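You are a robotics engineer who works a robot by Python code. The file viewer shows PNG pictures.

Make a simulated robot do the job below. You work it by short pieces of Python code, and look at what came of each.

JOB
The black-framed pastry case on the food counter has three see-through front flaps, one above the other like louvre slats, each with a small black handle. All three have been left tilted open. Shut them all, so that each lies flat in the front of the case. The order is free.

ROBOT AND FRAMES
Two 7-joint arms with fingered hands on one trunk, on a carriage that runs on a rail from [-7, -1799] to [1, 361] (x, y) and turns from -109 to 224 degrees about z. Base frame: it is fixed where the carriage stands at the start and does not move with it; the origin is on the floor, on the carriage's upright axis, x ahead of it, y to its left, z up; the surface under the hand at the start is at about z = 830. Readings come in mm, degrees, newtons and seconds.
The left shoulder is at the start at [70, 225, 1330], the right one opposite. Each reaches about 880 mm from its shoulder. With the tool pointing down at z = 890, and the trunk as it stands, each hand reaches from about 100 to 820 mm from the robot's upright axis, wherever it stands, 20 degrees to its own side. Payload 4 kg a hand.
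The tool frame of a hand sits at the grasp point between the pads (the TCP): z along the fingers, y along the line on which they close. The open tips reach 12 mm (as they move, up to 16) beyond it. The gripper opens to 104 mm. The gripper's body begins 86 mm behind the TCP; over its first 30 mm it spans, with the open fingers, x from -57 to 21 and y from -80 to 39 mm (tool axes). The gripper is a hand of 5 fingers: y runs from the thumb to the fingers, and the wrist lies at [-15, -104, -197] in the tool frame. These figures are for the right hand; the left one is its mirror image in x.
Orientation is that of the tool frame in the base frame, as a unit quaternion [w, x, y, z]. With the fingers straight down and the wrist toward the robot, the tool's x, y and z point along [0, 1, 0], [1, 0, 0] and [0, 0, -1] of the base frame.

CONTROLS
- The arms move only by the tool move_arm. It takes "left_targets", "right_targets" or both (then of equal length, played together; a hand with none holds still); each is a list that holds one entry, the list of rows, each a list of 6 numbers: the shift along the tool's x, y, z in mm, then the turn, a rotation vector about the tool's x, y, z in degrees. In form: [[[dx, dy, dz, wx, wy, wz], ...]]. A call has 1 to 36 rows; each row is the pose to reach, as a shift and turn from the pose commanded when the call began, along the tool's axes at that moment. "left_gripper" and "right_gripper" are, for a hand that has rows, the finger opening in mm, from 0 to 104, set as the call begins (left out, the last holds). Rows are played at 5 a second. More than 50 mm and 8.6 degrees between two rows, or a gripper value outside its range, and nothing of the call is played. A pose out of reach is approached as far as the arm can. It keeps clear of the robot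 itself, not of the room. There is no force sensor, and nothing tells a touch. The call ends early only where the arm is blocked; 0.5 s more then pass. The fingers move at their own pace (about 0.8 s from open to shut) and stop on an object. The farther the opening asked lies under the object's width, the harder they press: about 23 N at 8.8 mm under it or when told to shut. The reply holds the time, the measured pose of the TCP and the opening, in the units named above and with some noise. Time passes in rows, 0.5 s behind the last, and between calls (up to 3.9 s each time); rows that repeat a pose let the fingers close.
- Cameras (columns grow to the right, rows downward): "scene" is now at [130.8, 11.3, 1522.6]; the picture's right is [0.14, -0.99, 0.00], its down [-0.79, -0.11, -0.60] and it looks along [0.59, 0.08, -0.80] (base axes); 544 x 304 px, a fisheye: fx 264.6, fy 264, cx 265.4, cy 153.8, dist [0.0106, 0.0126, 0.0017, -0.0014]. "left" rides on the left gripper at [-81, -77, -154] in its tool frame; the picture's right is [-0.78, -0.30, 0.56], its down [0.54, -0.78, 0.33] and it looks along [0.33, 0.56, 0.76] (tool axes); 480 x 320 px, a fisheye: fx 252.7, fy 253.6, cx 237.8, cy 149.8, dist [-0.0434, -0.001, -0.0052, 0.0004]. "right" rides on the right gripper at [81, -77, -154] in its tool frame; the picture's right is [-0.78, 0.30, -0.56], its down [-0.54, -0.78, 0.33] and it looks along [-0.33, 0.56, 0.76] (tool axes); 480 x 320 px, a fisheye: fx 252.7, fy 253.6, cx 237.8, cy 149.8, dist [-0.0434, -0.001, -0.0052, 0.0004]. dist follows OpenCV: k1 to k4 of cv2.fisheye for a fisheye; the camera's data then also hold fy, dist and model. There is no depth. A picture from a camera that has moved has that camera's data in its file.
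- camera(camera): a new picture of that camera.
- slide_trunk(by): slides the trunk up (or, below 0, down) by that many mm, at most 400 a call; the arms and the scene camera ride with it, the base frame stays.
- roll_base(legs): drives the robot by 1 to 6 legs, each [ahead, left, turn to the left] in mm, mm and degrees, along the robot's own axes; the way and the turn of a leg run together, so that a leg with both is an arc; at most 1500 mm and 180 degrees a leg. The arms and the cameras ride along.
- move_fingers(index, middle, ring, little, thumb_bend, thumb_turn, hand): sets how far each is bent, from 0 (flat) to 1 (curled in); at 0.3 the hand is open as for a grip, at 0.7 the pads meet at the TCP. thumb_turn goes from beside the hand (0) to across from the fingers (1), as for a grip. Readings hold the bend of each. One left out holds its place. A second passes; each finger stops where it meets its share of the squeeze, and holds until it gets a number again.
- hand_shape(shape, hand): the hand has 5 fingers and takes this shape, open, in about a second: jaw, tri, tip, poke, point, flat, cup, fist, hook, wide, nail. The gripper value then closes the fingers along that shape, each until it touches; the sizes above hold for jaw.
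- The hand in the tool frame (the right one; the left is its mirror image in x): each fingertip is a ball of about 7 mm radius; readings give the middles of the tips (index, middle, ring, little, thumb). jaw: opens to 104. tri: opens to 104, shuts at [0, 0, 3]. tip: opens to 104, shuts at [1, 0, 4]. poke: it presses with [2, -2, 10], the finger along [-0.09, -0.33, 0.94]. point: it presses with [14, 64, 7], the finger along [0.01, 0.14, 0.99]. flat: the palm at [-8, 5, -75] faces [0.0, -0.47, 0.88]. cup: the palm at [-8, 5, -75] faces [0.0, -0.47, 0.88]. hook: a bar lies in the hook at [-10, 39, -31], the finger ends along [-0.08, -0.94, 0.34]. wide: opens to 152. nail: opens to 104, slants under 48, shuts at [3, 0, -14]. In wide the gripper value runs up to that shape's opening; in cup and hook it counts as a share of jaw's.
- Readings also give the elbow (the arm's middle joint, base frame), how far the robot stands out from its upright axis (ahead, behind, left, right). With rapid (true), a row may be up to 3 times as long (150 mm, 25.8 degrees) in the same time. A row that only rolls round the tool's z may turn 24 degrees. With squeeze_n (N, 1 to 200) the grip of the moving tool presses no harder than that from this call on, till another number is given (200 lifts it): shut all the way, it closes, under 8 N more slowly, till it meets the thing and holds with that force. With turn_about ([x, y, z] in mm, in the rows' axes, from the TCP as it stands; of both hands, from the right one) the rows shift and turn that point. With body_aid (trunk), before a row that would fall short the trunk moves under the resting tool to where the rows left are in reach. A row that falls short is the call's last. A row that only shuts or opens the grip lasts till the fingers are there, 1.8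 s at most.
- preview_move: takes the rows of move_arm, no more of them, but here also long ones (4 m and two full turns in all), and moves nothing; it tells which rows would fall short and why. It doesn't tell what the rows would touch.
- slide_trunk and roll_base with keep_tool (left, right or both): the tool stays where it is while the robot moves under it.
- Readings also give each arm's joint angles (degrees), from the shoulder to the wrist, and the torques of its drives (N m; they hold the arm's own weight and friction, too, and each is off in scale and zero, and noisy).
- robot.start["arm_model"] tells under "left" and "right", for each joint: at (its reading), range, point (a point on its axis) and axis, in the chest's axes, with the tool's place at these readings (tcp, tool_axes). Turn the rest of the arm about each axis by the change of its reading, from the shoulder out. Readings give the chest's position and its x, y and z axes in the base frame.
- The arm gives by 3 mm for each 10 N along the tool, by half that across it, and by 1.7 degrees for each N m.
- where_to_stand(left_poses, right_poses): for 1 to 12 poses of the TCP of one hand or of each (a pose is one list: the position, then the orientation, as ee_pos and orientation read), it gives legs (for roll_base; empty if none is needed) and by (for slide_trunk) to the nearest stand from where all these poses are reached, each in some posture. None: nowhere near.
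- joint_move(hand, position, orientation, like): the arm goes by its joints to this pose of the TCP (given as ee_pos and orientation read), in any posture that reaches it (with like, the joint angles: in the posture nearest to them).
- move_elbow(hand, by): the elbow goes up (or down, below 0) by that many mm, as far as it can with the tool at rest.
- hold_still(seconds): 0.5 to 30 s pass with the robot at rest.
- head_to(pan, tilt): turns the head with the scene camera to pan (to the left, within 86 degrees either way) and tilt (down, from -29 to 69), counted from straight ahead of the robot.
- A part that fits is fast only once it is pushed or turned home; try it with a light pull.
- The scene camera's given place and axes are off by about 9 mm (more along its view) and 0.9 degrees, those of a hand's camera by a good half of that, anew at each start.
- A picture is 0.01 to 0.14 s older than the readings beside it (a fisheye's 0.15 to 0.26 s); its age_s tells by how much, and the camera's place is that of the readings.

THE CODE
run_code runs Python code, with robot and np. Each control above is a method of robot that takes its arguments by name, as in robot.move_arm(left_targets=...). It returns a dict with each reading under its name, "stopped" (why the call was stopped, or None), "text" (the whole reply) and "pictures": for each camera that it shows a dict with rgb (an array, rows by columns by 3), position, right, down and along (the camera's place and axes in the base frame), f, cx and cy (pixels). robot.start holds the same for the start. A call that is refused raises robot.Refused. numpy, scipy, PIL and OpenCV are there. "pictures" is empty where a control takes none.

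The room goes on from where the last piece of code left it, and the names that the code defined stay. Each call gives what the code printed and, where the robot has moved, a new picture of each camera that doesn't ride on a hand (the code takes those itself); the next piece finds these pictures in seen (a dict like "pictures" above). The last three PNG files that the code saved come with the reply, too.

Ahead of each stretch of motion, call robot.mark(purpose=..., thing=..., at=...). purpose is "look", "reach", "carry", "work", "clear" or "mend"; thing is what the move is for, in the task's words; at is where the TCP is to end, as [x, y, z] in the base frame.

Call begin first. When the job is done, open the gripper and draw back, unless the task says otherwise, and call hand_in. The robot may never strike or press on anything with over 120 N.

Request:
begin()

```text
The code runs in /workdir/runs/start0.
clock: 0.0
left_ee_pos: [425.4, 393.4, 1478.9]
left_orientation: [0.0, 0.707, 0.707, 0.0]
left_finger_gap: 103.7
left_shape: jaw
left_bend: [0.3, 0.3, 0.3, 0.3, 0.3, 0.97]
left_fingertips: [[-5.5, 57.7, 2.5], [10.7, 59.1, 3.8], [27.9, 59.8, -0.2], [43.2, 56.6, -19.0], [-0.4, -59.2, 2.3]]
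left_joint angles: [5.0, 119.4, 34.4, 97.7, 114.2, -85.7, 23.1]
left_joint torques: [6.11, 12.05, 6.08, -4.51, -0.39, 0.76, 0.11]
left_elbow: [73.6, 516.3, 1504.4]
right_ee_pos: [519.1, -41.0, 1440.3]
right_orientation: [-0.001, 0.707, 0.707, 0.0]
right_finger_gap: 103.5
right_shape: jaw
right_bend: [0.3, 0.3, 0.3, 0.3, 0.3, 0.97]
right_fingertips: [[5.4, 57.7, 3.3], [-10.9, 58.9, 4.0], [-28.7, 59.2, 0.3], [-43.5, 57.0, -20.0], [-0.5, -59.7, 2.2]]
right_joint angles: [123.2, 22.9, -78.3, 90.9, -93.4, 100.2, -112.6]
right_joint torques: [12.57, -0.49, 6.15, -2.79, -0.62, -0.07, 0.03]
right_elbow: [338.7, -338.6, 1510.6]
trunk travel left (down, up): [-825.0, 115.0]
robot x, y, heading: [4.1, -0.0, -0.1]
stands out: [595.0, 228.0, 592.0, 2020.0]
chest position: [0.2, -0.8, 1329.9]
chest axes: [[1.0, 0.0, 0.0], [0.0, 1.0, 0.0], [0.0, 0.0, 1.0]]
head pan, tilt: [7.9, 53.3]
at 0 s; pictures: scene
```

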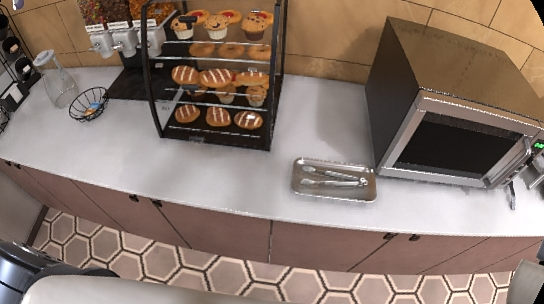

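```python
from PIL import Image
import cv2
print(robot.start.keys())
print(robot.start['arm_model'])
def save(p,name,s=2):
    im=Image.fromarray(p['rgb']); im=im.resize((im.width*s,im.height*s),Image.LANCZOS); im.save(name)
P={}
for c in ['scene','left','right']:
    r=robot.camera(camera=c)
    p=r['pictures'][c]
    P[c+'0']=p
    print(c,{k:v for k,v in p.items() if k!='rgb'})
    save(p,c+'0.png',3 if c=='scene' else 2)
```

```text
dict_keys(['stopped', 'text', 'clock', 'left_ee_pos', 'left_orientation', 'left_finger_gap', 'left_shape', 'left_bend', 'left_fingertips', 'left_joint angles', 'left_joint torques', 'left_elbow', 'right_ee_pos', 'right_orientation', 'right_finger_gap', 'right_shape', 'right_bend', 'right_fingertips', 'right_joint angles', 'right_joint torques', 'right_elbow', 'trunk travel left (down, up)', 'robot x, y, heading', 'stands out', 'chest position', 'chest axes', 'head pan, tilt', 'pictures', 'arm_model'])
{'left': {'at': [4.97, 119.36, 34.41, 97.65, 114.21, -85.67, 23.12], 'range': [[-66.0, 170.0], [-23.0, 147.0], [-147.0, 147.0], [2.0, 144.0], [-164.0, 164.0], [-115.0, 115.0], [-172.0, 172.0]], 'point': [[70.0, 155.0, 0.0], [70.0, 225.0, 0.0], [65.6, 313.9, 49.8], [71.1, 515.8, 177.3], [152.0, 492.3, 238.9], [321.3, 407.3, 346.0], [354.4, 407.3, 302.1]], 'axis': [[0.0, -1.0, 0.0], [0.9962, 0.0, 0.0867], [0.0425, -0.8716, -0.4884], [0.6253, 0.4045, -0.6674], [-0.778, 0.3906, -0.4921], [-0.3127, -0.9201, -0.236], [-0.6022, -0.0002, 0.7984]], 'slides': [False, False, False, False, False, False, False], 'tcp': [425.8, 392.3, 148.8], 'tool_axes': [[-0.001, 1.0, -0.0005], [1.0, 0.001, 0.0004], [0.0004, -0.0005, -1.0]]}, 'right': {'at': [123.22, 22.94, -78.31, 90.93, -93.39, 100.18, -112.64], 'range': [[-66.0, 170.0], [-23.0, 147.0], [-147.0, 147.0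], [2.0, 144.0], [-164.0, 164.0], [-115.0, 115.0], [-172.0, 172.0]], 'point': [[70.0, -155.0, 0.0], [70.0, -225.0, 0.0], [148.5, -264.8, 51.5], [336.1, -339.5, 179.1], [371.6, -254.0, 227.2], [414.2, -56.4, 307.8], [447.3, -56.4, 263.9]], 'axis': [[0.0, -1.0, 0.0], [0.5478, 0.0, -0.8366], [0.7704, -0.3898, 0.5045], [-0.6025, -0.1866, 0.776], [0.1958, 0.908, 0.3703], [-0.7367, 0.3854, -0.5556], [0.6024, 0.0009, -0.7982]], 'slides': [False, False, False, False, False, False, False], 'tcp': [518.8, -41.2, 110.7], 'tool_axes': [[-0.0002, 1.0, 0.0011], [1.0, 0.0002, 0.0007], [0.0007, 0.0011, -1.0]]}}
scene {'position': array([ 130.8,   11.3, 1522.6]), 'right': array([ 0.1378, -0.9905,  0.    ]), 'down': array([-0.7938, -0.1104, -0.5981]), 'along': array([ 0.5924,  0.0824, -0.8014]), 'f': 264.6, 'cx': 265.4, 'cy': 153.8, 'fy': 264.0, 'dist': array([ 0.0106,  0.0126,  0.0017, -0.0014]), 'model': 'fisheye', 'age_s': 0.192}
left {'position': array([ 348.4,  309.8, 1631.5]), 'right': array([-0.2953, -0.7773, -0.5555]), 'down': array([-0.7767,  0.5339, -0.3341]), 'along': array([ 0.5562,  0.3328, -0.7614]), 'f': 252.7, 'cx': 237.8, 'cy': 149.8, 'fy': 253.6, 'dist': array([-0.0434, -0.001 , -0.0052,  0.0004]), 'model': 'fisheye', 'age_s': 0.215}
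right {'position': array([ 440. ,   38.9, 1594.9]), 'right': array([ 0.2953, -0.7761,  0.5572]), 'down': array([-0.7765, -0.5347, -0.3333]), 'along': array([ 0.5565, -0.3342, -0.7606]), 'f': 252.7, 'cx': 237.8, 'cy': 149.8, 'fy': 253.6, 'dist': array([-0.0434, -0.001 , -0.0052,  0.0004]), 'model': 'fisheye', 'age_s': 0.192}
at 0 s; pictures: scene0.png, left0.png, right0.png
```

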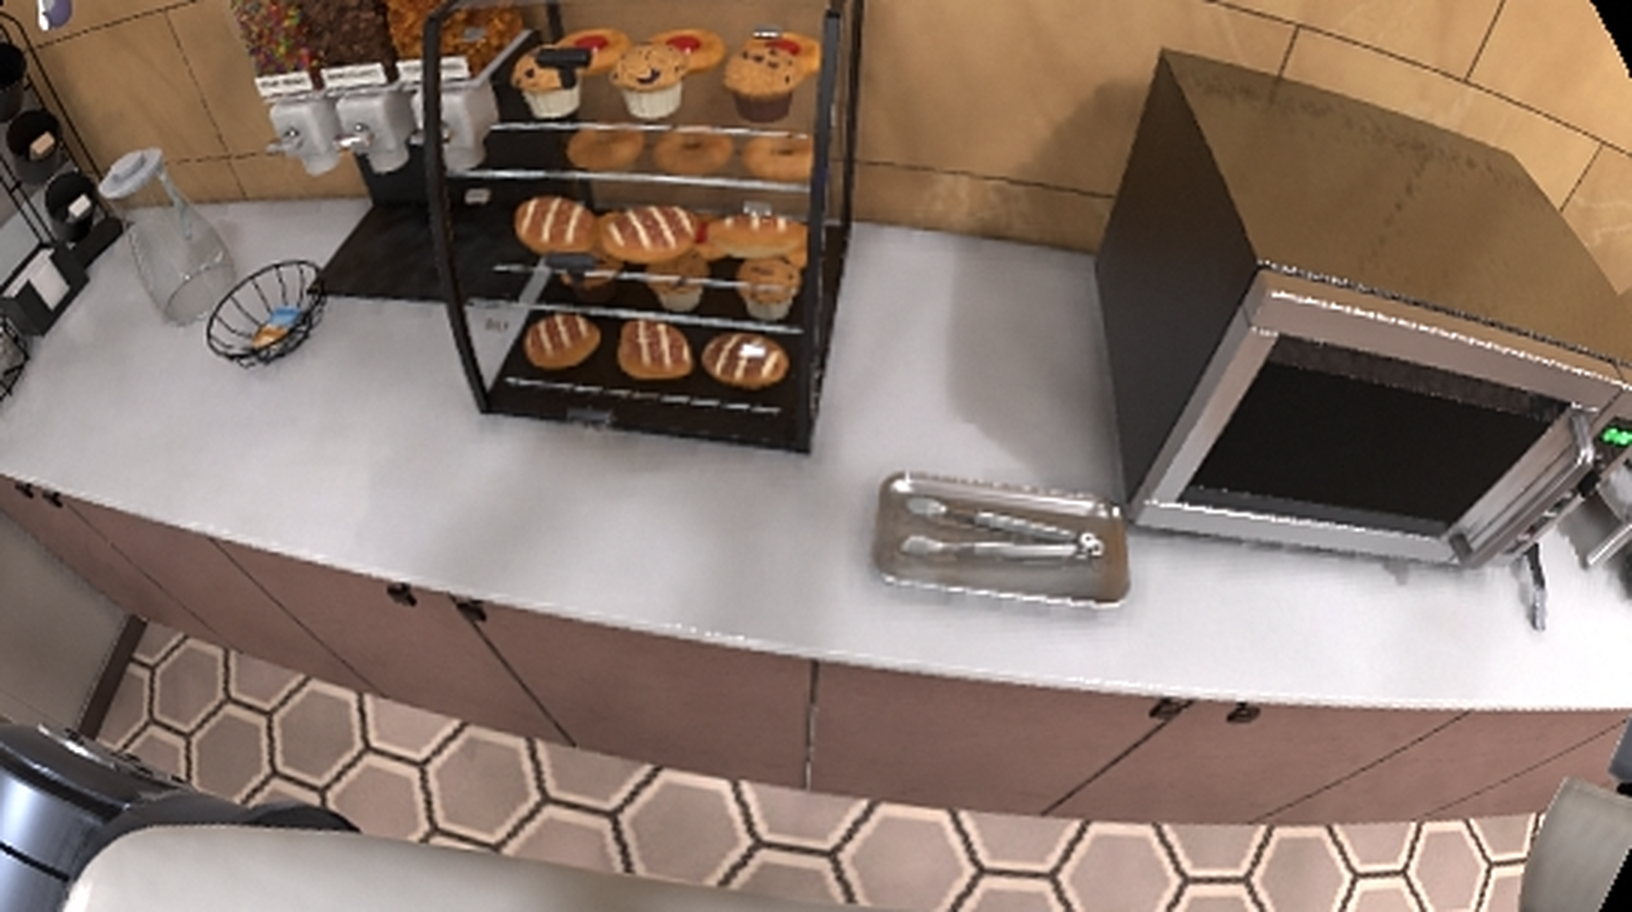

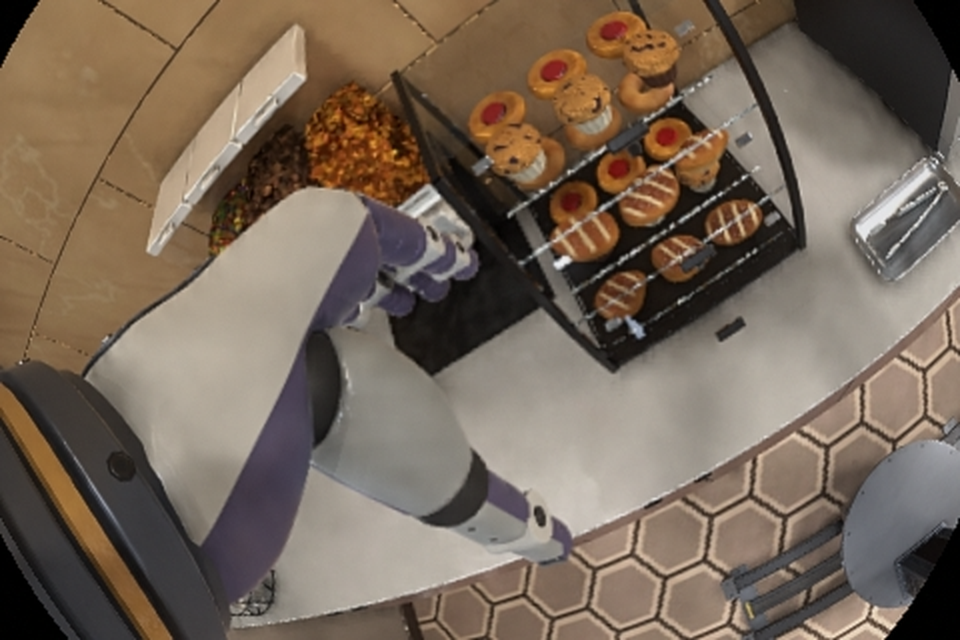

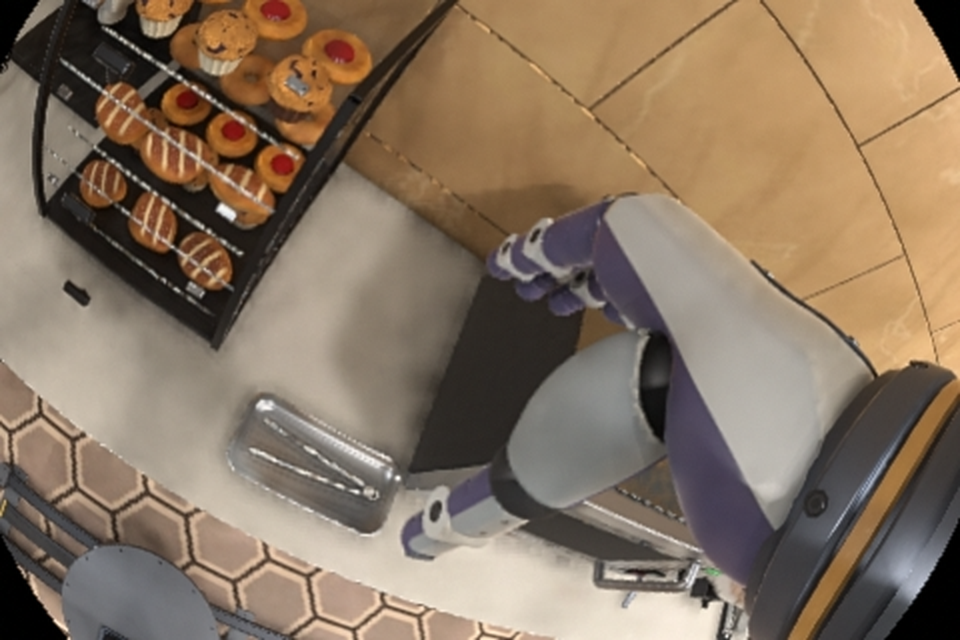

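```python
def crop(p,box,name,s=6,gamma=1.0,grid=10):
    from PIL import ImageDraw
    a=p['rgb'].astype(float)/255
    a=(a**gamma*255).astype(np.uint8)
    im=Image.fromarray(a).crop(box); im=im.resize((im.width*s,im.height*s),Image.BICUBIC)
    d=ImageDraw.Draw(im)
    if grid:
        for u in range((box[0]//grid+1)*grid,box[2],grid):
            x=(u-box[0]+0.5)*s; d.line([(x,0),(x,6)],fill=(0,255,0)); 
            if u%(2*grid)==0: d.text((x-8,8),str(u),fill=(0,255,0))
        for v in range((box[1]//grid+1)*grid,box[3],grid):
            y=(v-box[1]+0.5)*s; d.line([(0,y),(6,y)],fill=(0,255,0)); 
            if v%(2*grid)==0: d.text((8,y-5),str(v),fill=(0,255,0))
    im.save(name)
crop(P['scene0'],(130,0,300,170),'a.png',6,0.7)
crop(P['left0'],(190,0,420,200),'b.png',5,0.7)
crop(P['right0'],(0,0,230,190),'c.png',5,0.7)
```

```text
at 0 s; pictures: a.png, b.png, c.png
```

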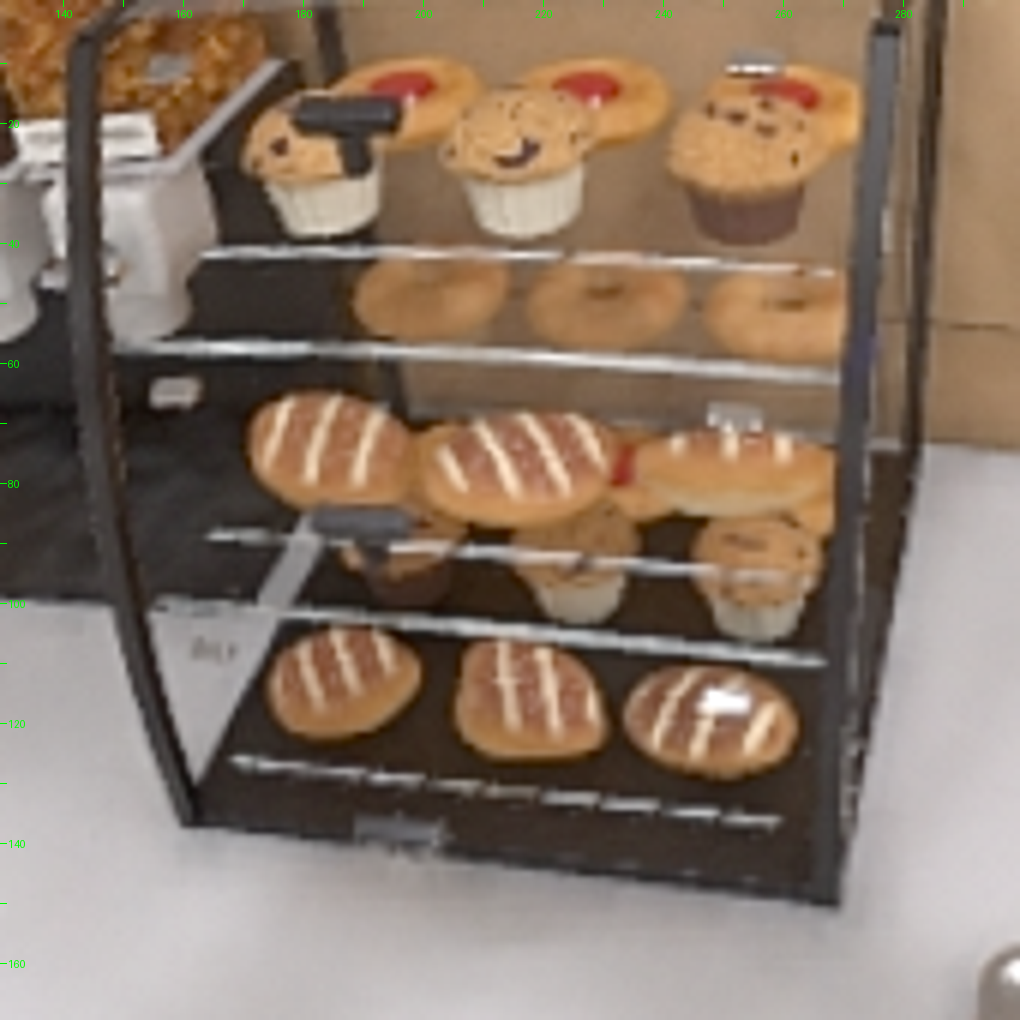

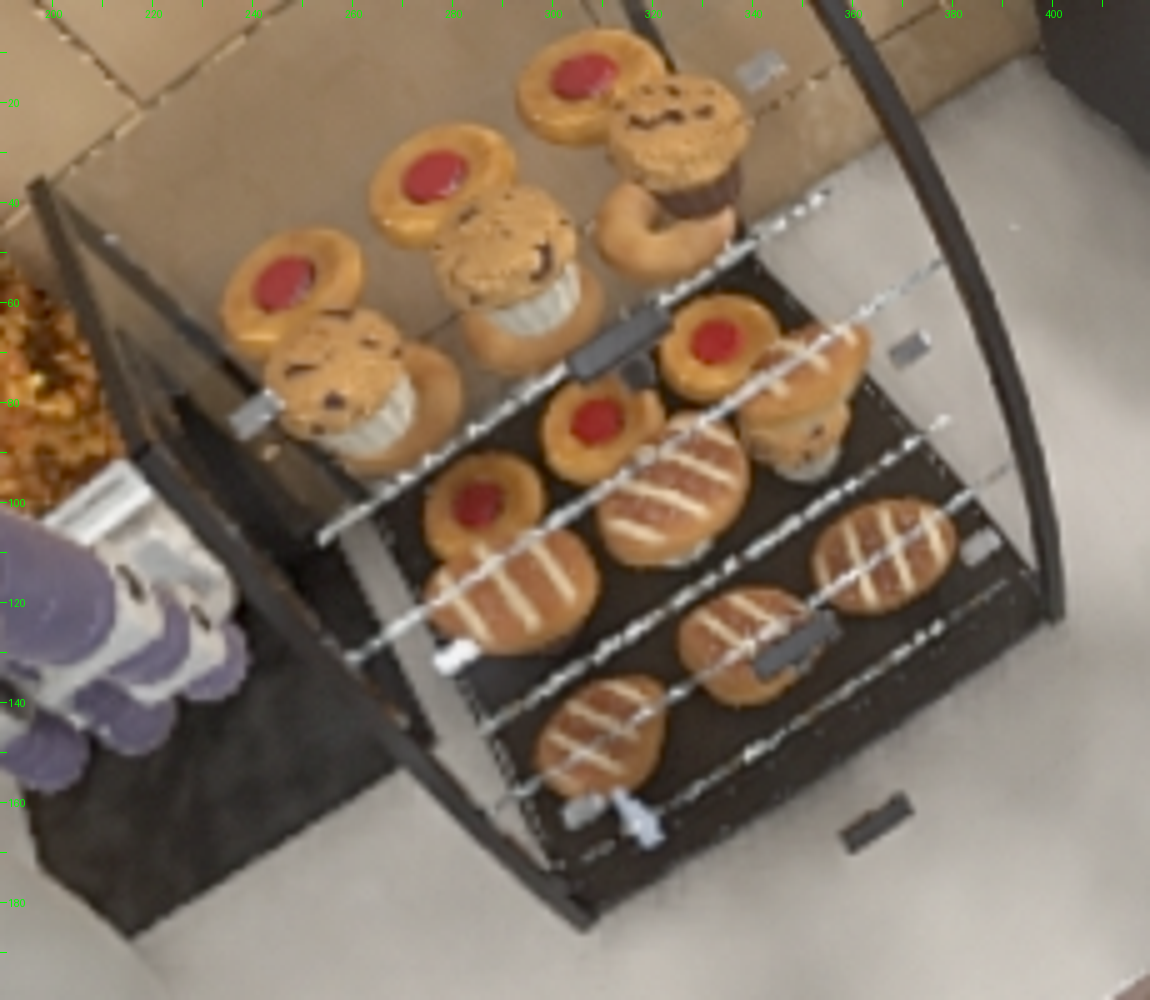

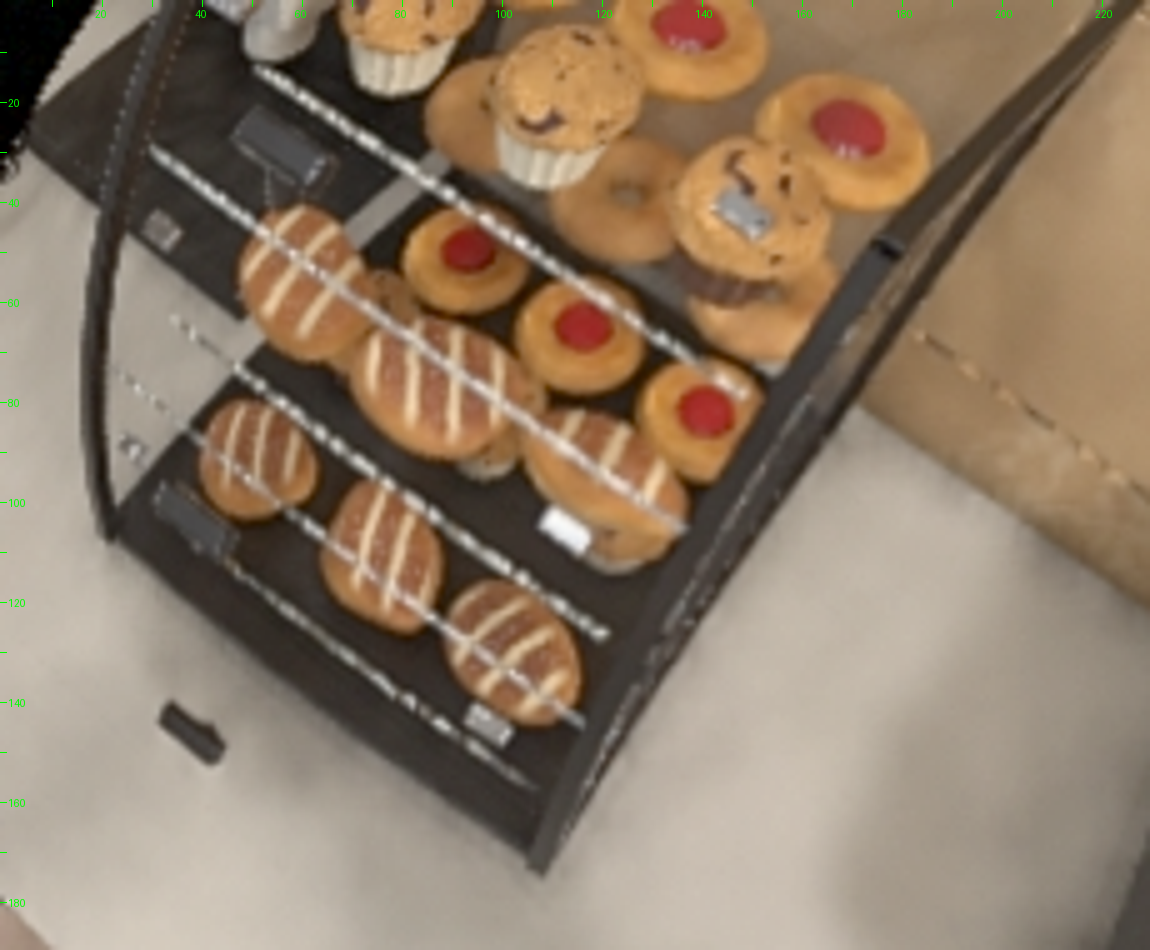

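```python
def ray(p,u,v):
    x=(u-p['cx'])/p['f']; y=(v-p['cy'])/p['fy']
    rd=np.hypot(x,y); k=p['dist']; th=rd
    for i in range(20):
        f=th*(1+k[0]*th**2+k[1]*th**4+k[2]*th**6+k[3]*th**8)-rd
        df=1+3*k[0]*th**2+5*k[1]*th**4+7*k[2]*th**6+9*k[3]*th**8
        th-=f/df
    s=np.sin(th)/max(rd,1e-9)
    d=x*s*np.array(p['right'])+y*s*np.array(p['down'])+np.cos(th)*np.array(p['along'])
    return np.array(p['position'],float),d/np.linalg.norm(d)
def proj(p,X):
    X=np.array(X,float)-np.array(p['position'])
    x=X@np.array(p['right']); y=X@np.array(p['down']); z=X@np.array(p['along'])
    r=np.hypot(x,y); th=np.arctan2(r,z); k=p['dist']
    rd=th*(1+k[0]*th**2+k[1]*th**4+k[2]*th**6+k[3]*th**8)
    return np.stack([p['cx']+p['f']*rd*x/r,p['cy']+p['fy']*rd*y/r],-1)
def tri(obs):
    A=np.zeros((3,3));b=np.zeros(3)
    for k,(u,v) in obs.items():
        o,d=ray(P[k],u,v); M=np.eye(3)-np.outer(d,d); A+=M;b+=M@o
    X=np.linalg.solve(A,b)
    return X,[np.round(proj(P[k],X)-np.array(uv),1).tolist() for k,uv in obs.items()]
F={
'hT':dict(scene0=(187.3,18.7),left0=(313.5,68.1),right0=(56.3,29.1)),
'hM':dict(scene0=(189.8,86.5),left0=(348.9,128.5),right0=(38.5,103.1)),
'hB':dict(scene0=(196.2,137.8),left0=(364.7,164.1),right0=(37.9,146.1)),
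'TL':dict(scene0=(157.3,10.8),left0=(240.5,82.3)),
'TR':dict(scene0=(255.3,10.5),left0=(341.9,13.5),right0=(147.9,41.9)),
'ML':dict(scene0=(158.7,64.8),left0=(280.7,130.7),right0=(31.9,45.5)),
'MR':dict(scene0=(252,68.8),left0=(371.5,69.3),right0=(112.5,105.5)),
'BL':dict(scene0=(165,108.2),left0=(306.5,161.5),right0=(25.9,89.3)),
'BR':dict(scene0=(250.3,116.2),left0=(385.5,109.1),right0=(97.3,144.3)),
'cL':dict(scene0=(160.8,137.2),left0=(306.9,185.1),right0=(21.1,107.5)),
'cR':dict(scene0=(268.7,150.3),left0=(401.1,123.1),right0=(107.5,174.1)),
'tL':dict(scene0=(143.5,6.5),left0=(219,90)),
'tR':dict(scene0=(277,4.5),right0=(176.5,49.5)),
}
X={}
for k,o in F.items():
    X[k],e=tri(o); print(k,X[k].round(1),e)
```

```text
hT [ 656.   265.7 1286.2] [[-2.4, -0.7], [-0.3, -0.6], [1.7, 2.6]]
hM [ 595.5  265.7 1131.7] [[-2.0, 0.1], [-0.4, -1.3], [1.0, 1.8]]
hB [557.4 267.  978.7] [[-1.6, 0.9], [0.1, -1.7], [0.3, 0.5]]
TL [ 774.9  406.8 1257.9] [[-0.8, 0.8], [0.1, -1.3]]
TR [ 761.1  127.9 1263.7] [[-1.5, -1.2], [-1.0, 0.0], [1.2, 3.4]]
ML [ 695.1  403.9 1124.9] [[-2.4, 0.3], [0.4, -1.3], [1.1, 0.8]]
MR [ 692.7  128.7 1124.6] [[-1.6, -0.1], [-0.5, -0.7], [1.1, 1.9]]
BL [652.2 403.2 989.9] [[-2.2, 0.7], [0.5, -1.6], [0.8, 0.5]]
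BR [651.6 130.1 986.9] [[-1.0, 0.4], [-0.5, -1.3], [0.2, 1.3]]
cL [643.3 458.1 850.4] [[-1.4, 1.2], [0.7, -1.7], [0.0, -0.5]]
cR [641.4  75.4 847.8] [[-1.2, 0.8], [-0.1, -1.3], [0.2, 0.5]]
tL [ 786.3  456.8 1270.5] [[-1.0, 1.0], [0.1, -1.7]]
tR [ 784.9   77.5 1270.8] [[-1.8, -0.2], [1.9, 1.4]]
at 0 s; pictures: none, as the robot has not moved
```

```python
def avg(c,n=10):
    acc=[];pos=[]
    for i in range(n):
        p=robot.camera(camera=c)['pictures'][c]; acc.append(p['rgb'].astype(float)); pos.append(p)
    q=dict(p); q['f32']=np.mean(acc,0); q['rgb']=q['f32'].round().astype(np.uint8)
    for k in ['position','right','down','along']: q[k]=np.mean([x[k] for x in pos],0)
    q['std']=np.std(acc,0).mean()
    return q
for c in ['scene','left','right']:
    P[c+'0']=avg(c,12); print(P[c+'0']['std'])
def enh(p,box,name,lo,hi,s=5):
    q=dict(p); q['rgb']=(np.clip((p['f32']-lo)/(hi-lo),0,1)*255).astype(np.uint8); crop(q,box,name,s)
enh(P['scene0'],(100,60,320,230),'a.png',140,210)
enh(P['left0'],(250,20,470,250),'b.png',120,200)
enh(P['right0'],(0,40,200,240),'c.png',120,200)
print(robot.camera(camera='scene').keys())
```

```text
0.7802025831691086
3.4875578465833046
4.020347243838087
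dict_keys(['stopped', 'text', 'taken', 'pictures'])
at 0 s; pictures: a.png, b.png, c.png
```

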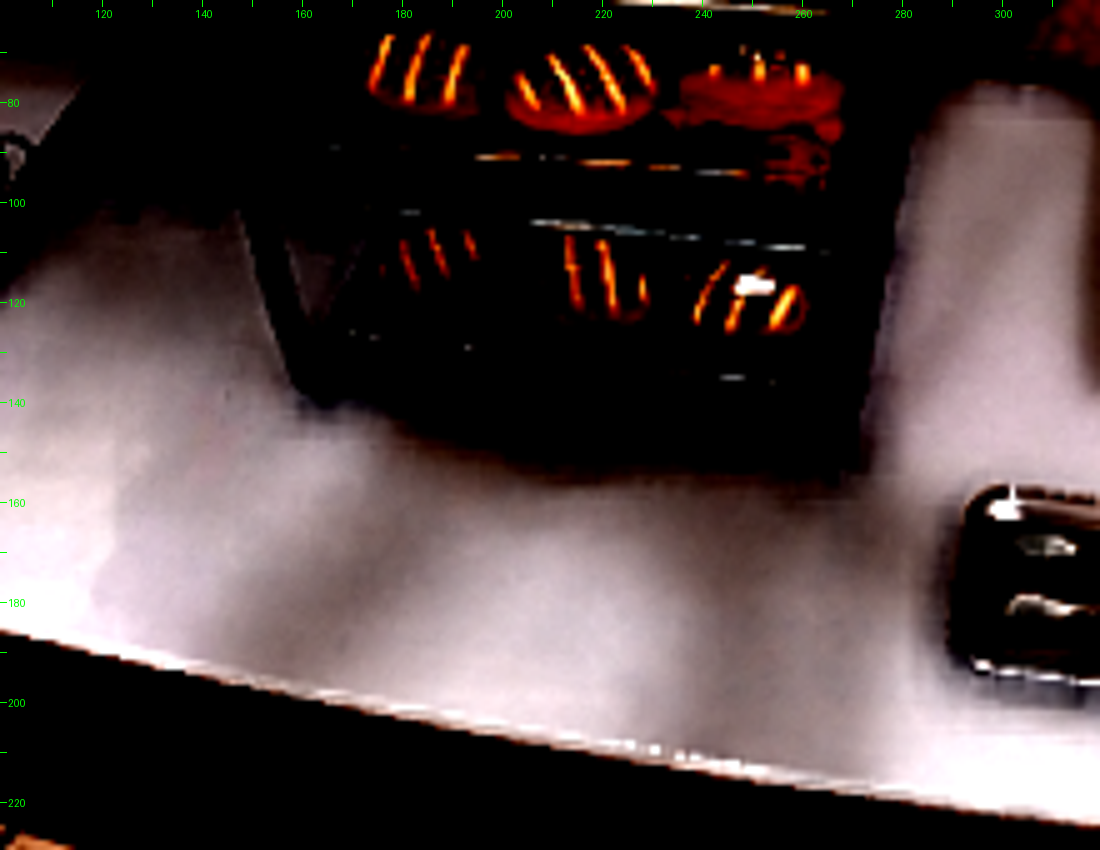

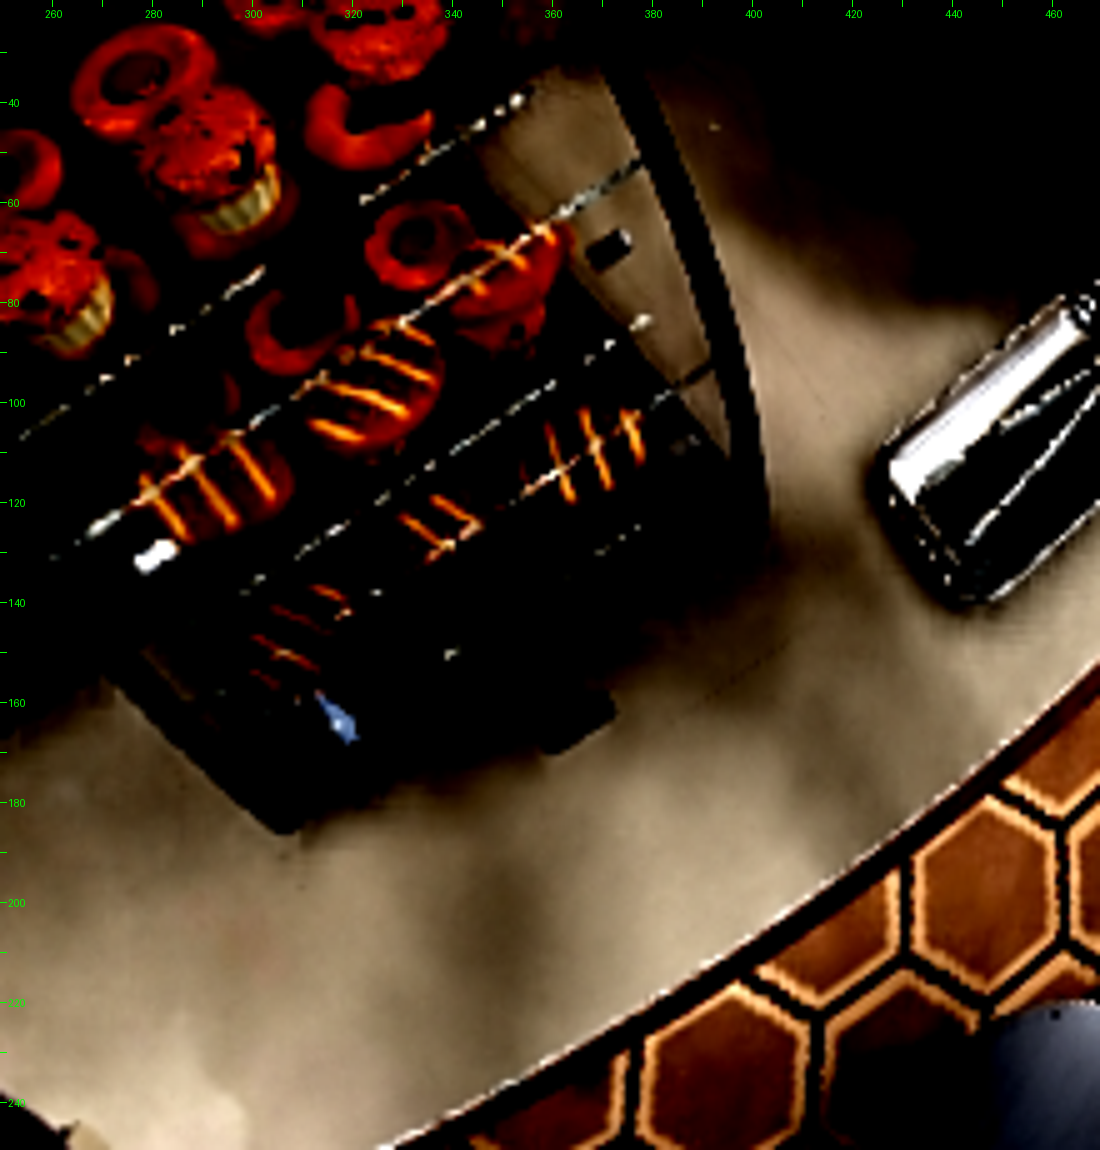

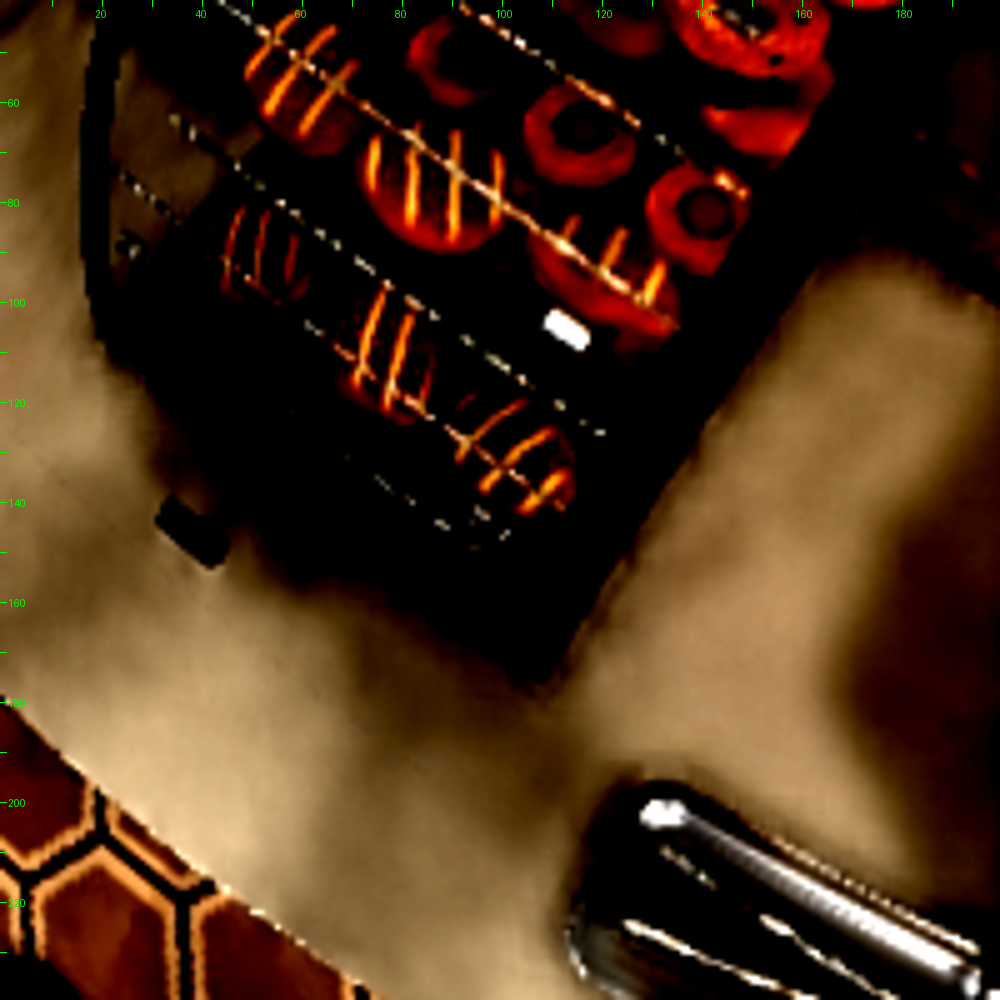

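```python
for c in ['left','right']:
    P[c+'0']=avg(c,40)
def hp(p,box,name,g=25,s=5,sig=2.0):
    a=p['f32'].mean(2).astype(np.float32)
    h=cv2.GaussianBlur(a,(0,0),0.5)-cv2.GaussianBlur(a,(0,0),sig)
    q=dict(p); q['rgb']=np.repeat(np.clip(128+g*h,0,255).astype(np.uint8)[...,None],3,2); crop(q,box,name,s)
hp(P['scene0'],(100,0,320,200),'a.png',40)
hp(P['left0'],(230,0,450,230),'b.png',50)
hp(P['right0'],(0,0,200,220),'c.png',50)
```

```text
at 0 s; pictures: a.png, b.png, c.png
```

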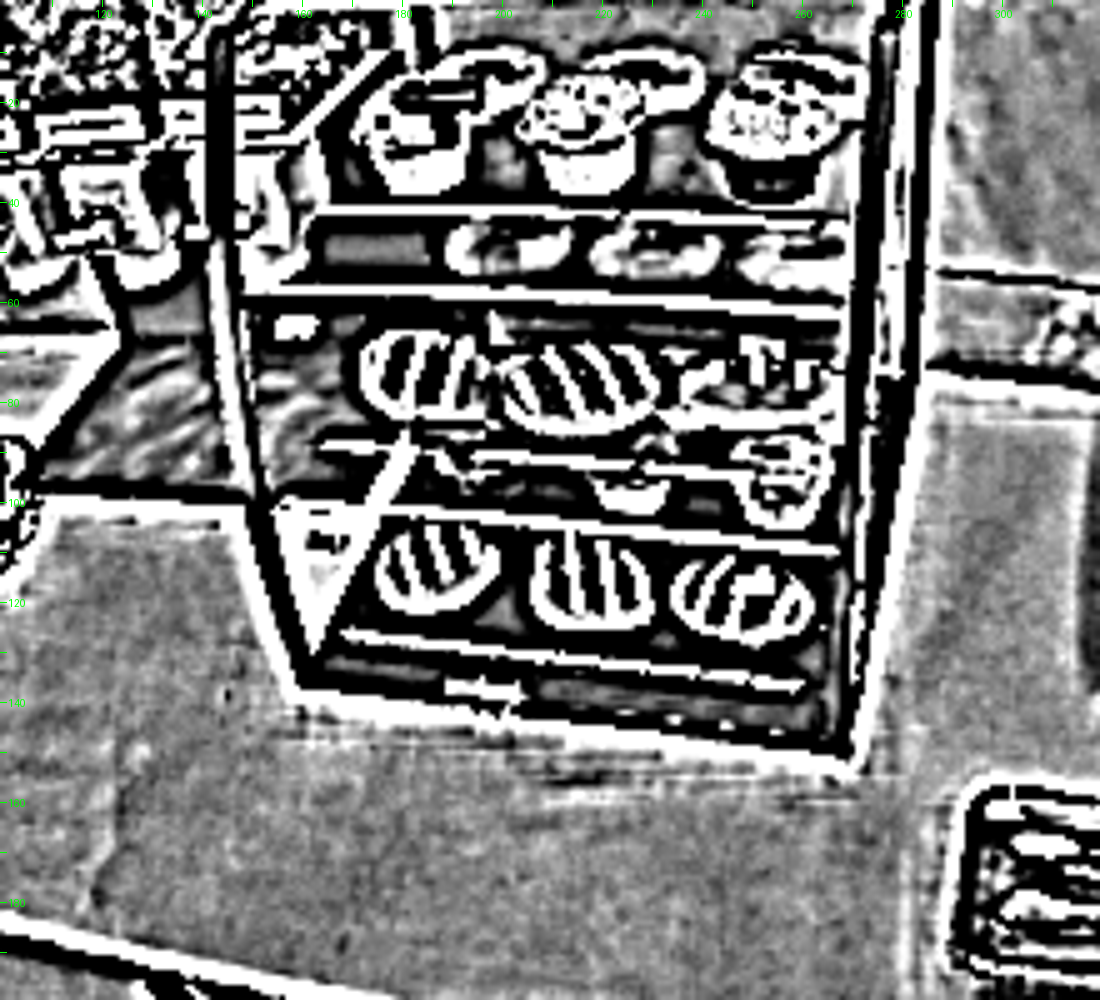

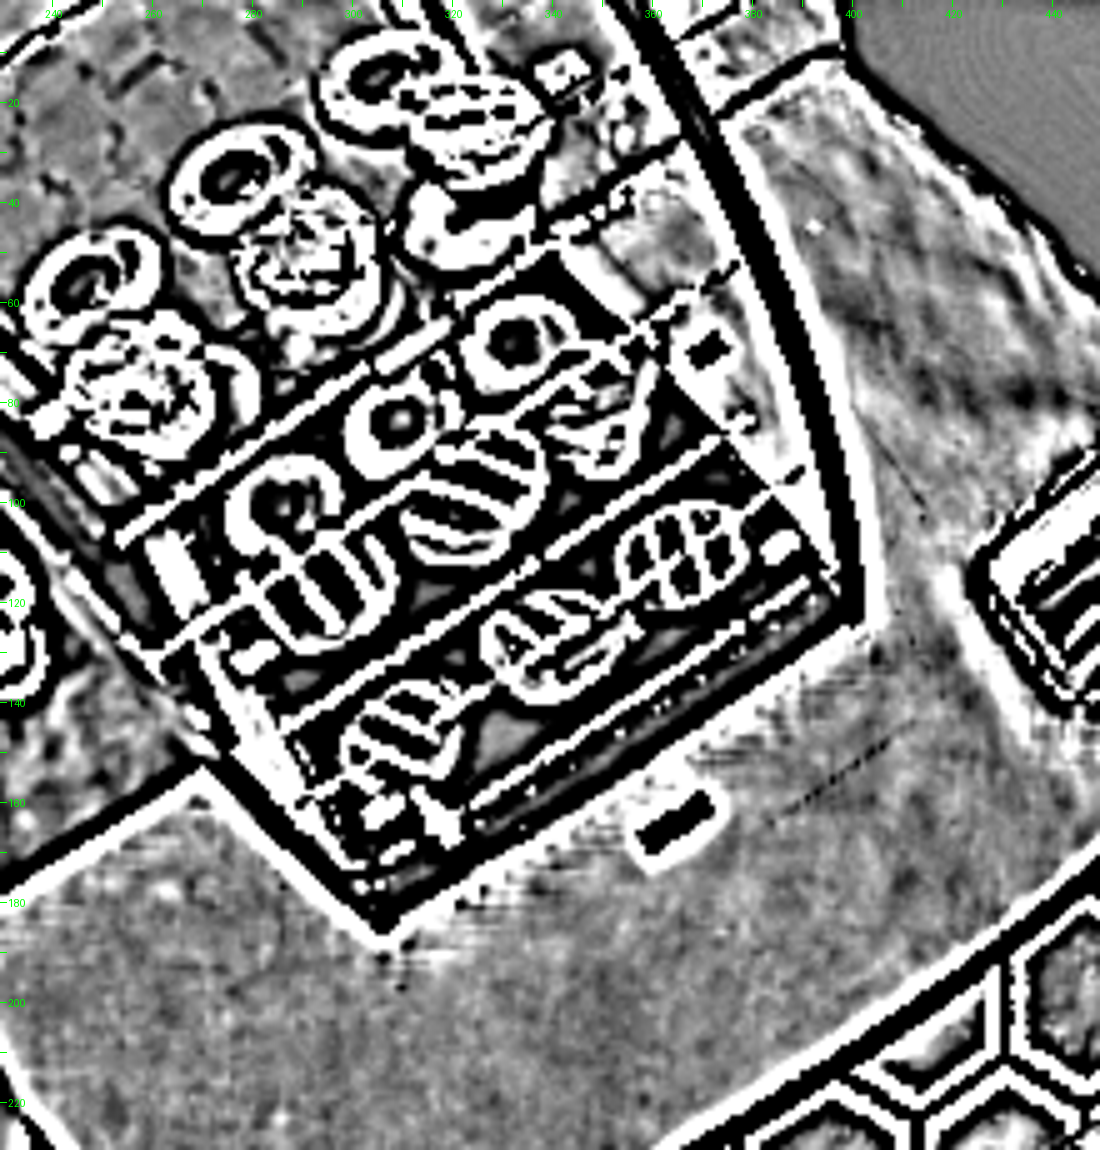

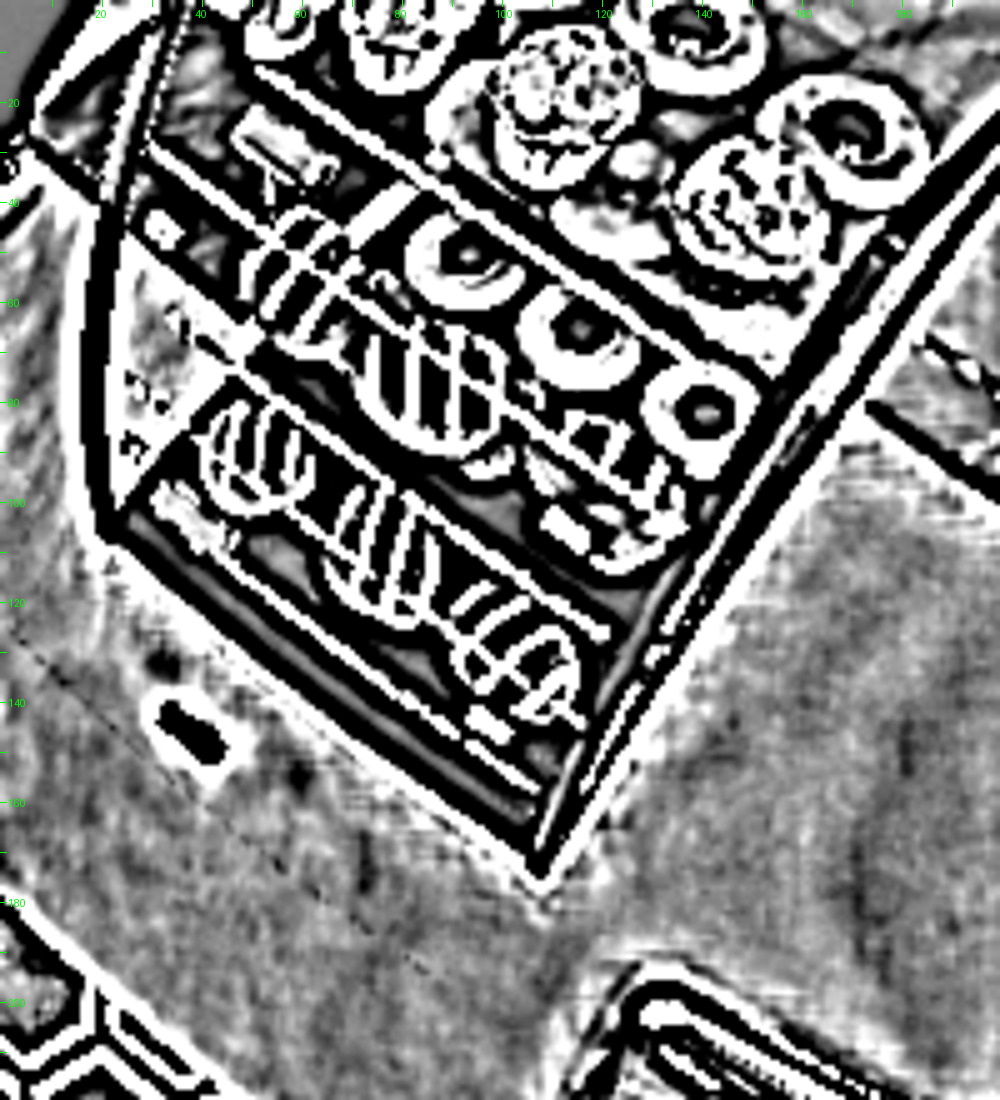

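```python
robot.mark(purpose="look", thing="pastry case flaps", at=[425,393,1479])
r=robot.head_to(pan=22,tilt=36)
print(r['text'])
P['scene1']=avg('scene',8)
print({k:v for k,v in P['scene1'].items() if k not in('rgb','f32')})
for k in X: print(k,proj(P['scene1'],X[k]).round(1))
crop(P['scene1'],(170,50,370,260),'a.png',5,0.7)
```

```text
clock: 1.2
left_ee_pos: [425.4, 393.4, 1479.0]
left_orientation: [0.0, 0.707, 0.707, 0.0]
left_finger_gap: 103.7
left_shape: jaw
left_bend: [0.3, 0.3, 0.3, 0.3, 0.3, 0.97]
left_fingertips: [[-5.5, 57.7, 2.5], [10.7, 59.1, 3.8], [27.9, 59.8, -0.2], [43.2, 56.6, -19.0], [-0.4, -59.2, 2.3]]
left_joint angles: [5.0, 119.4, 34.4, 97.7, 114.2, -85.7, 23.1]
left_joint torques: [6.06, 12.4, 5.71, -4.52, -0.4, 0.79, 0.04]
left_elbow: [73.6, 516.3, 1504.4]
right_ee_pos: [519.0, -41.1, 1440.3]
right_orientation: [-0.001, 0.707, 0.707, 0.0]
right_finger_gap: 103.5
right_shape: jaw
right_bend: [0.3, 0.3, 0.3, 0.3, 0.3, 0.97]
right_fingertips: [[5.4, 57.7, 3.3], [-10.9, 58.9, 4.0], [-28.7, 59.2, 0.3], [-43.5, 57.0, -20.0], [-0.5, -59.7, 2.2]]
right_joint angles: [123.2, 22.9, -78.3, 90.9, -93.4, 100.2, -112.6]
right_joint torques: [12.64, -0.61, 6.21, -2.66, -0.63, -0.06, 0.01]
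right_elbow: [337.3, -338.9, 1512.0]
trunk travel left (down, up): [-825.0, 115.0]
robot x, y, heading: [4.1, -0.0, -0.1]
stands out: [595.0, 228.0, 592.0, 2020.0]
chest position: [0.2, -0.9, 1329.9]
chest axes: [[1.0, 0.0, 0.0], [0.0, 1.0, 0.0], [0.0, 0.0, 1.0]]
head pan, tilt: [22.1, 36.1]
{'position': array([ 140.7,   36.8, 1549.7]), 'right': array([ 0.376 , -0.9266,  0.    ]), 'down': array([-0.5454, -0.2213, -0.8085]), 'along': array([ 0.7491,  0.304 , -0.5885]), 'f': 264.6, 'cx': 265.4, 'cy': 153.8, 'fy': 264.0, 'dist': array([ 0.0106,  0.0126,  0.0017, -0.0014]), 'model': 'fisheye', 'age_s': 0.192, 'std': np.float64(0.7548906967938231)}
hT [257.6 103.1]
hM [248.9 169.6]
hB [245.  219.7]
TL [230.   88.8]
TR [323.4 104.3]
ML [221.  140.3]
MR [311.8 162.2]
BL [218.8 183. ]
BR [302.3 208.1]
cL [208.9 209.2]
cR [313.4 243.6]
tL [217.2  81.7]
tR [344.1 102. ]
at 1 s; pictures: scene, a.png
```

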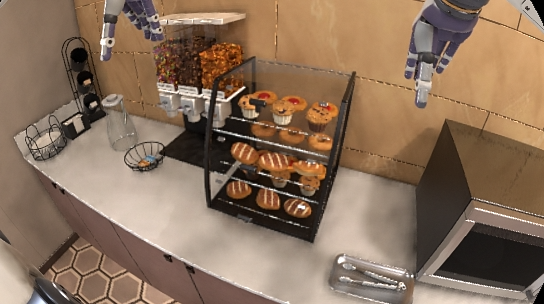

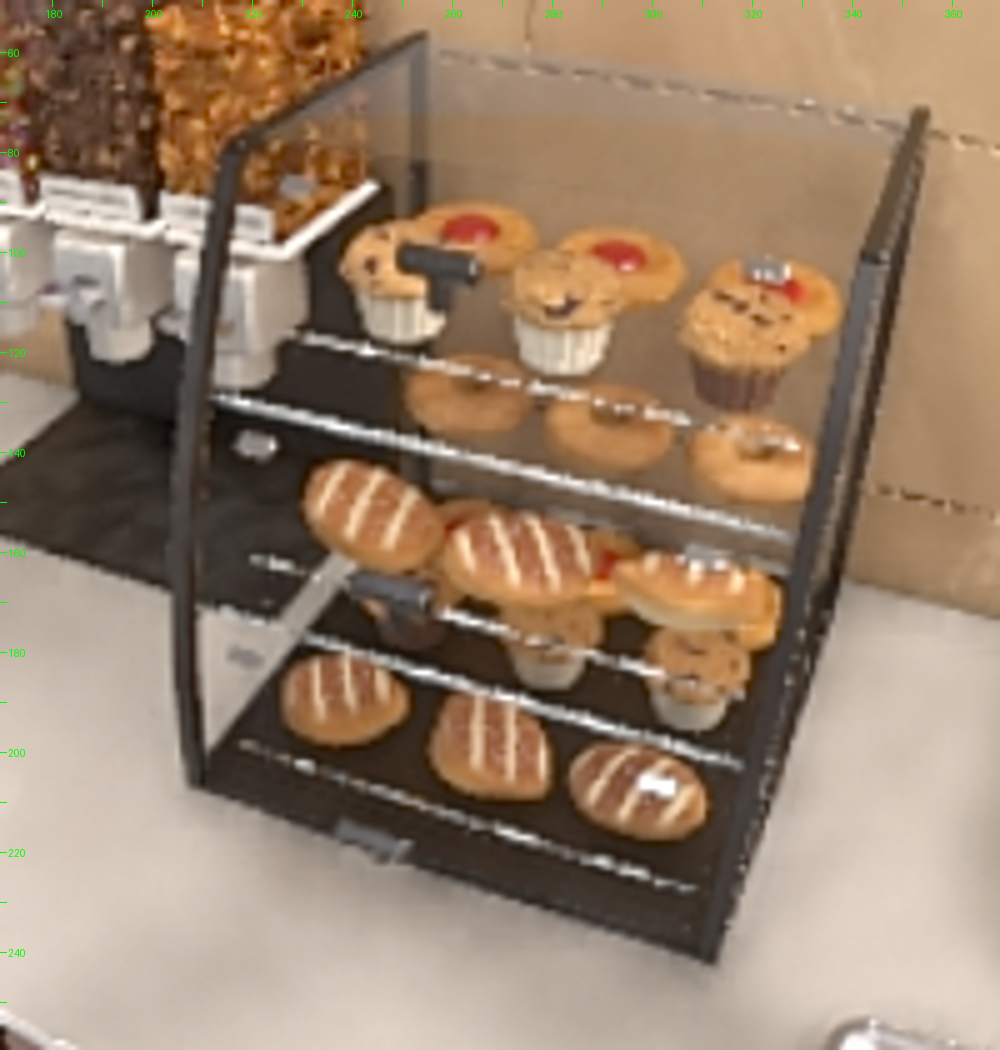

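```python
from scipy.spatial.transform import Rotation as Rot
def Rq(q): return Rot.from_quat([q[1],q[2],q[3],q[0]]).as_matrix()
def tips(r,h):
    return np.array(r[h+'_ee_pos'])+np.array(r[h+'_fingertips'])@Rq(r[h+'_orientation']).T
r1=r
def tile(items,name,s=10,half=16,gamma=0.7,cols=4):
    from PIL import ImageDraw
    W=2*half*s
    rows=(len(items)+cols-1)//cols
    T=Image.new('RGB',(W*cols,W*rows))
    for i,(lab,p,uv,marks) in enumerate(items):
        u0=int(round(uv[0]))-half; v0=int(round(uv[1]))-half
        a=((p['rgb']/255.)**gamma*255).astype(np.uint8)
        im=Image.fromarray(a).crop((u0,v0,u0+2*half,v0+2*half)).resize((W,W),Image.BICUBIC)
        d=ImageDraw.Draw(im); d.text((3,3),f"{lab} o=({u0},{v0})",fill=(0,255,0))
        for m in marks:
            x=(m[0]-u0+.5)*s;y=(m[1]-v0+.5)*s
            d.ellipse([x-2,y-2,x+2,y+2],fill=(0,255,0))
        T.paste(im,((i%cols)*W,(i//cols)*W))
    T.save(name)
it=[]
for h in ['left','right']:
    T=tips(r1,h)
    for c in ['scene1',h+'0']:
        uv=proj(P[c],T); print(h,c,uv.round(1).tolist())
        it.append((c+h+'thumb',P[c],uv[4],uv)); it.append((c+h+'idx',P[c],uv[1],uv))
tile(it,'a.png',s=8,half=20)
it=[]
for k in ['hT','hM','hB']:
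    for c in ['scene0','scene1','left0','right0']:
        uv=proj(P[c],X[k]); it.append((k+c,P[c],uv,[]))
tile(it,'b.png',s=10,half=16,gamma=0.6)
```

```text
left scene1 [[153.0, 36.8], [147.4, 37.5], [141.0, 35.6], [132.9, 26.7], [98.0, 56.6]]
left left0 [[221.2, 136.9], [208.2, 146.3], [191.6, 154.3], [166.1, 159.4], [261.5, 271.6]]
right scene1 [[409.4, 72.7], [418.6, 75.1], [429.3, 75.4], [440.9, 66.2], [423.4, 99.5]]
right right0 [[249.5, 134.2], [263.0, 143.6], [279.8, 152.5], [306.0, 155.8], [209.7, 268.1]]
at 1 s; pictures: a.png, b.png
```

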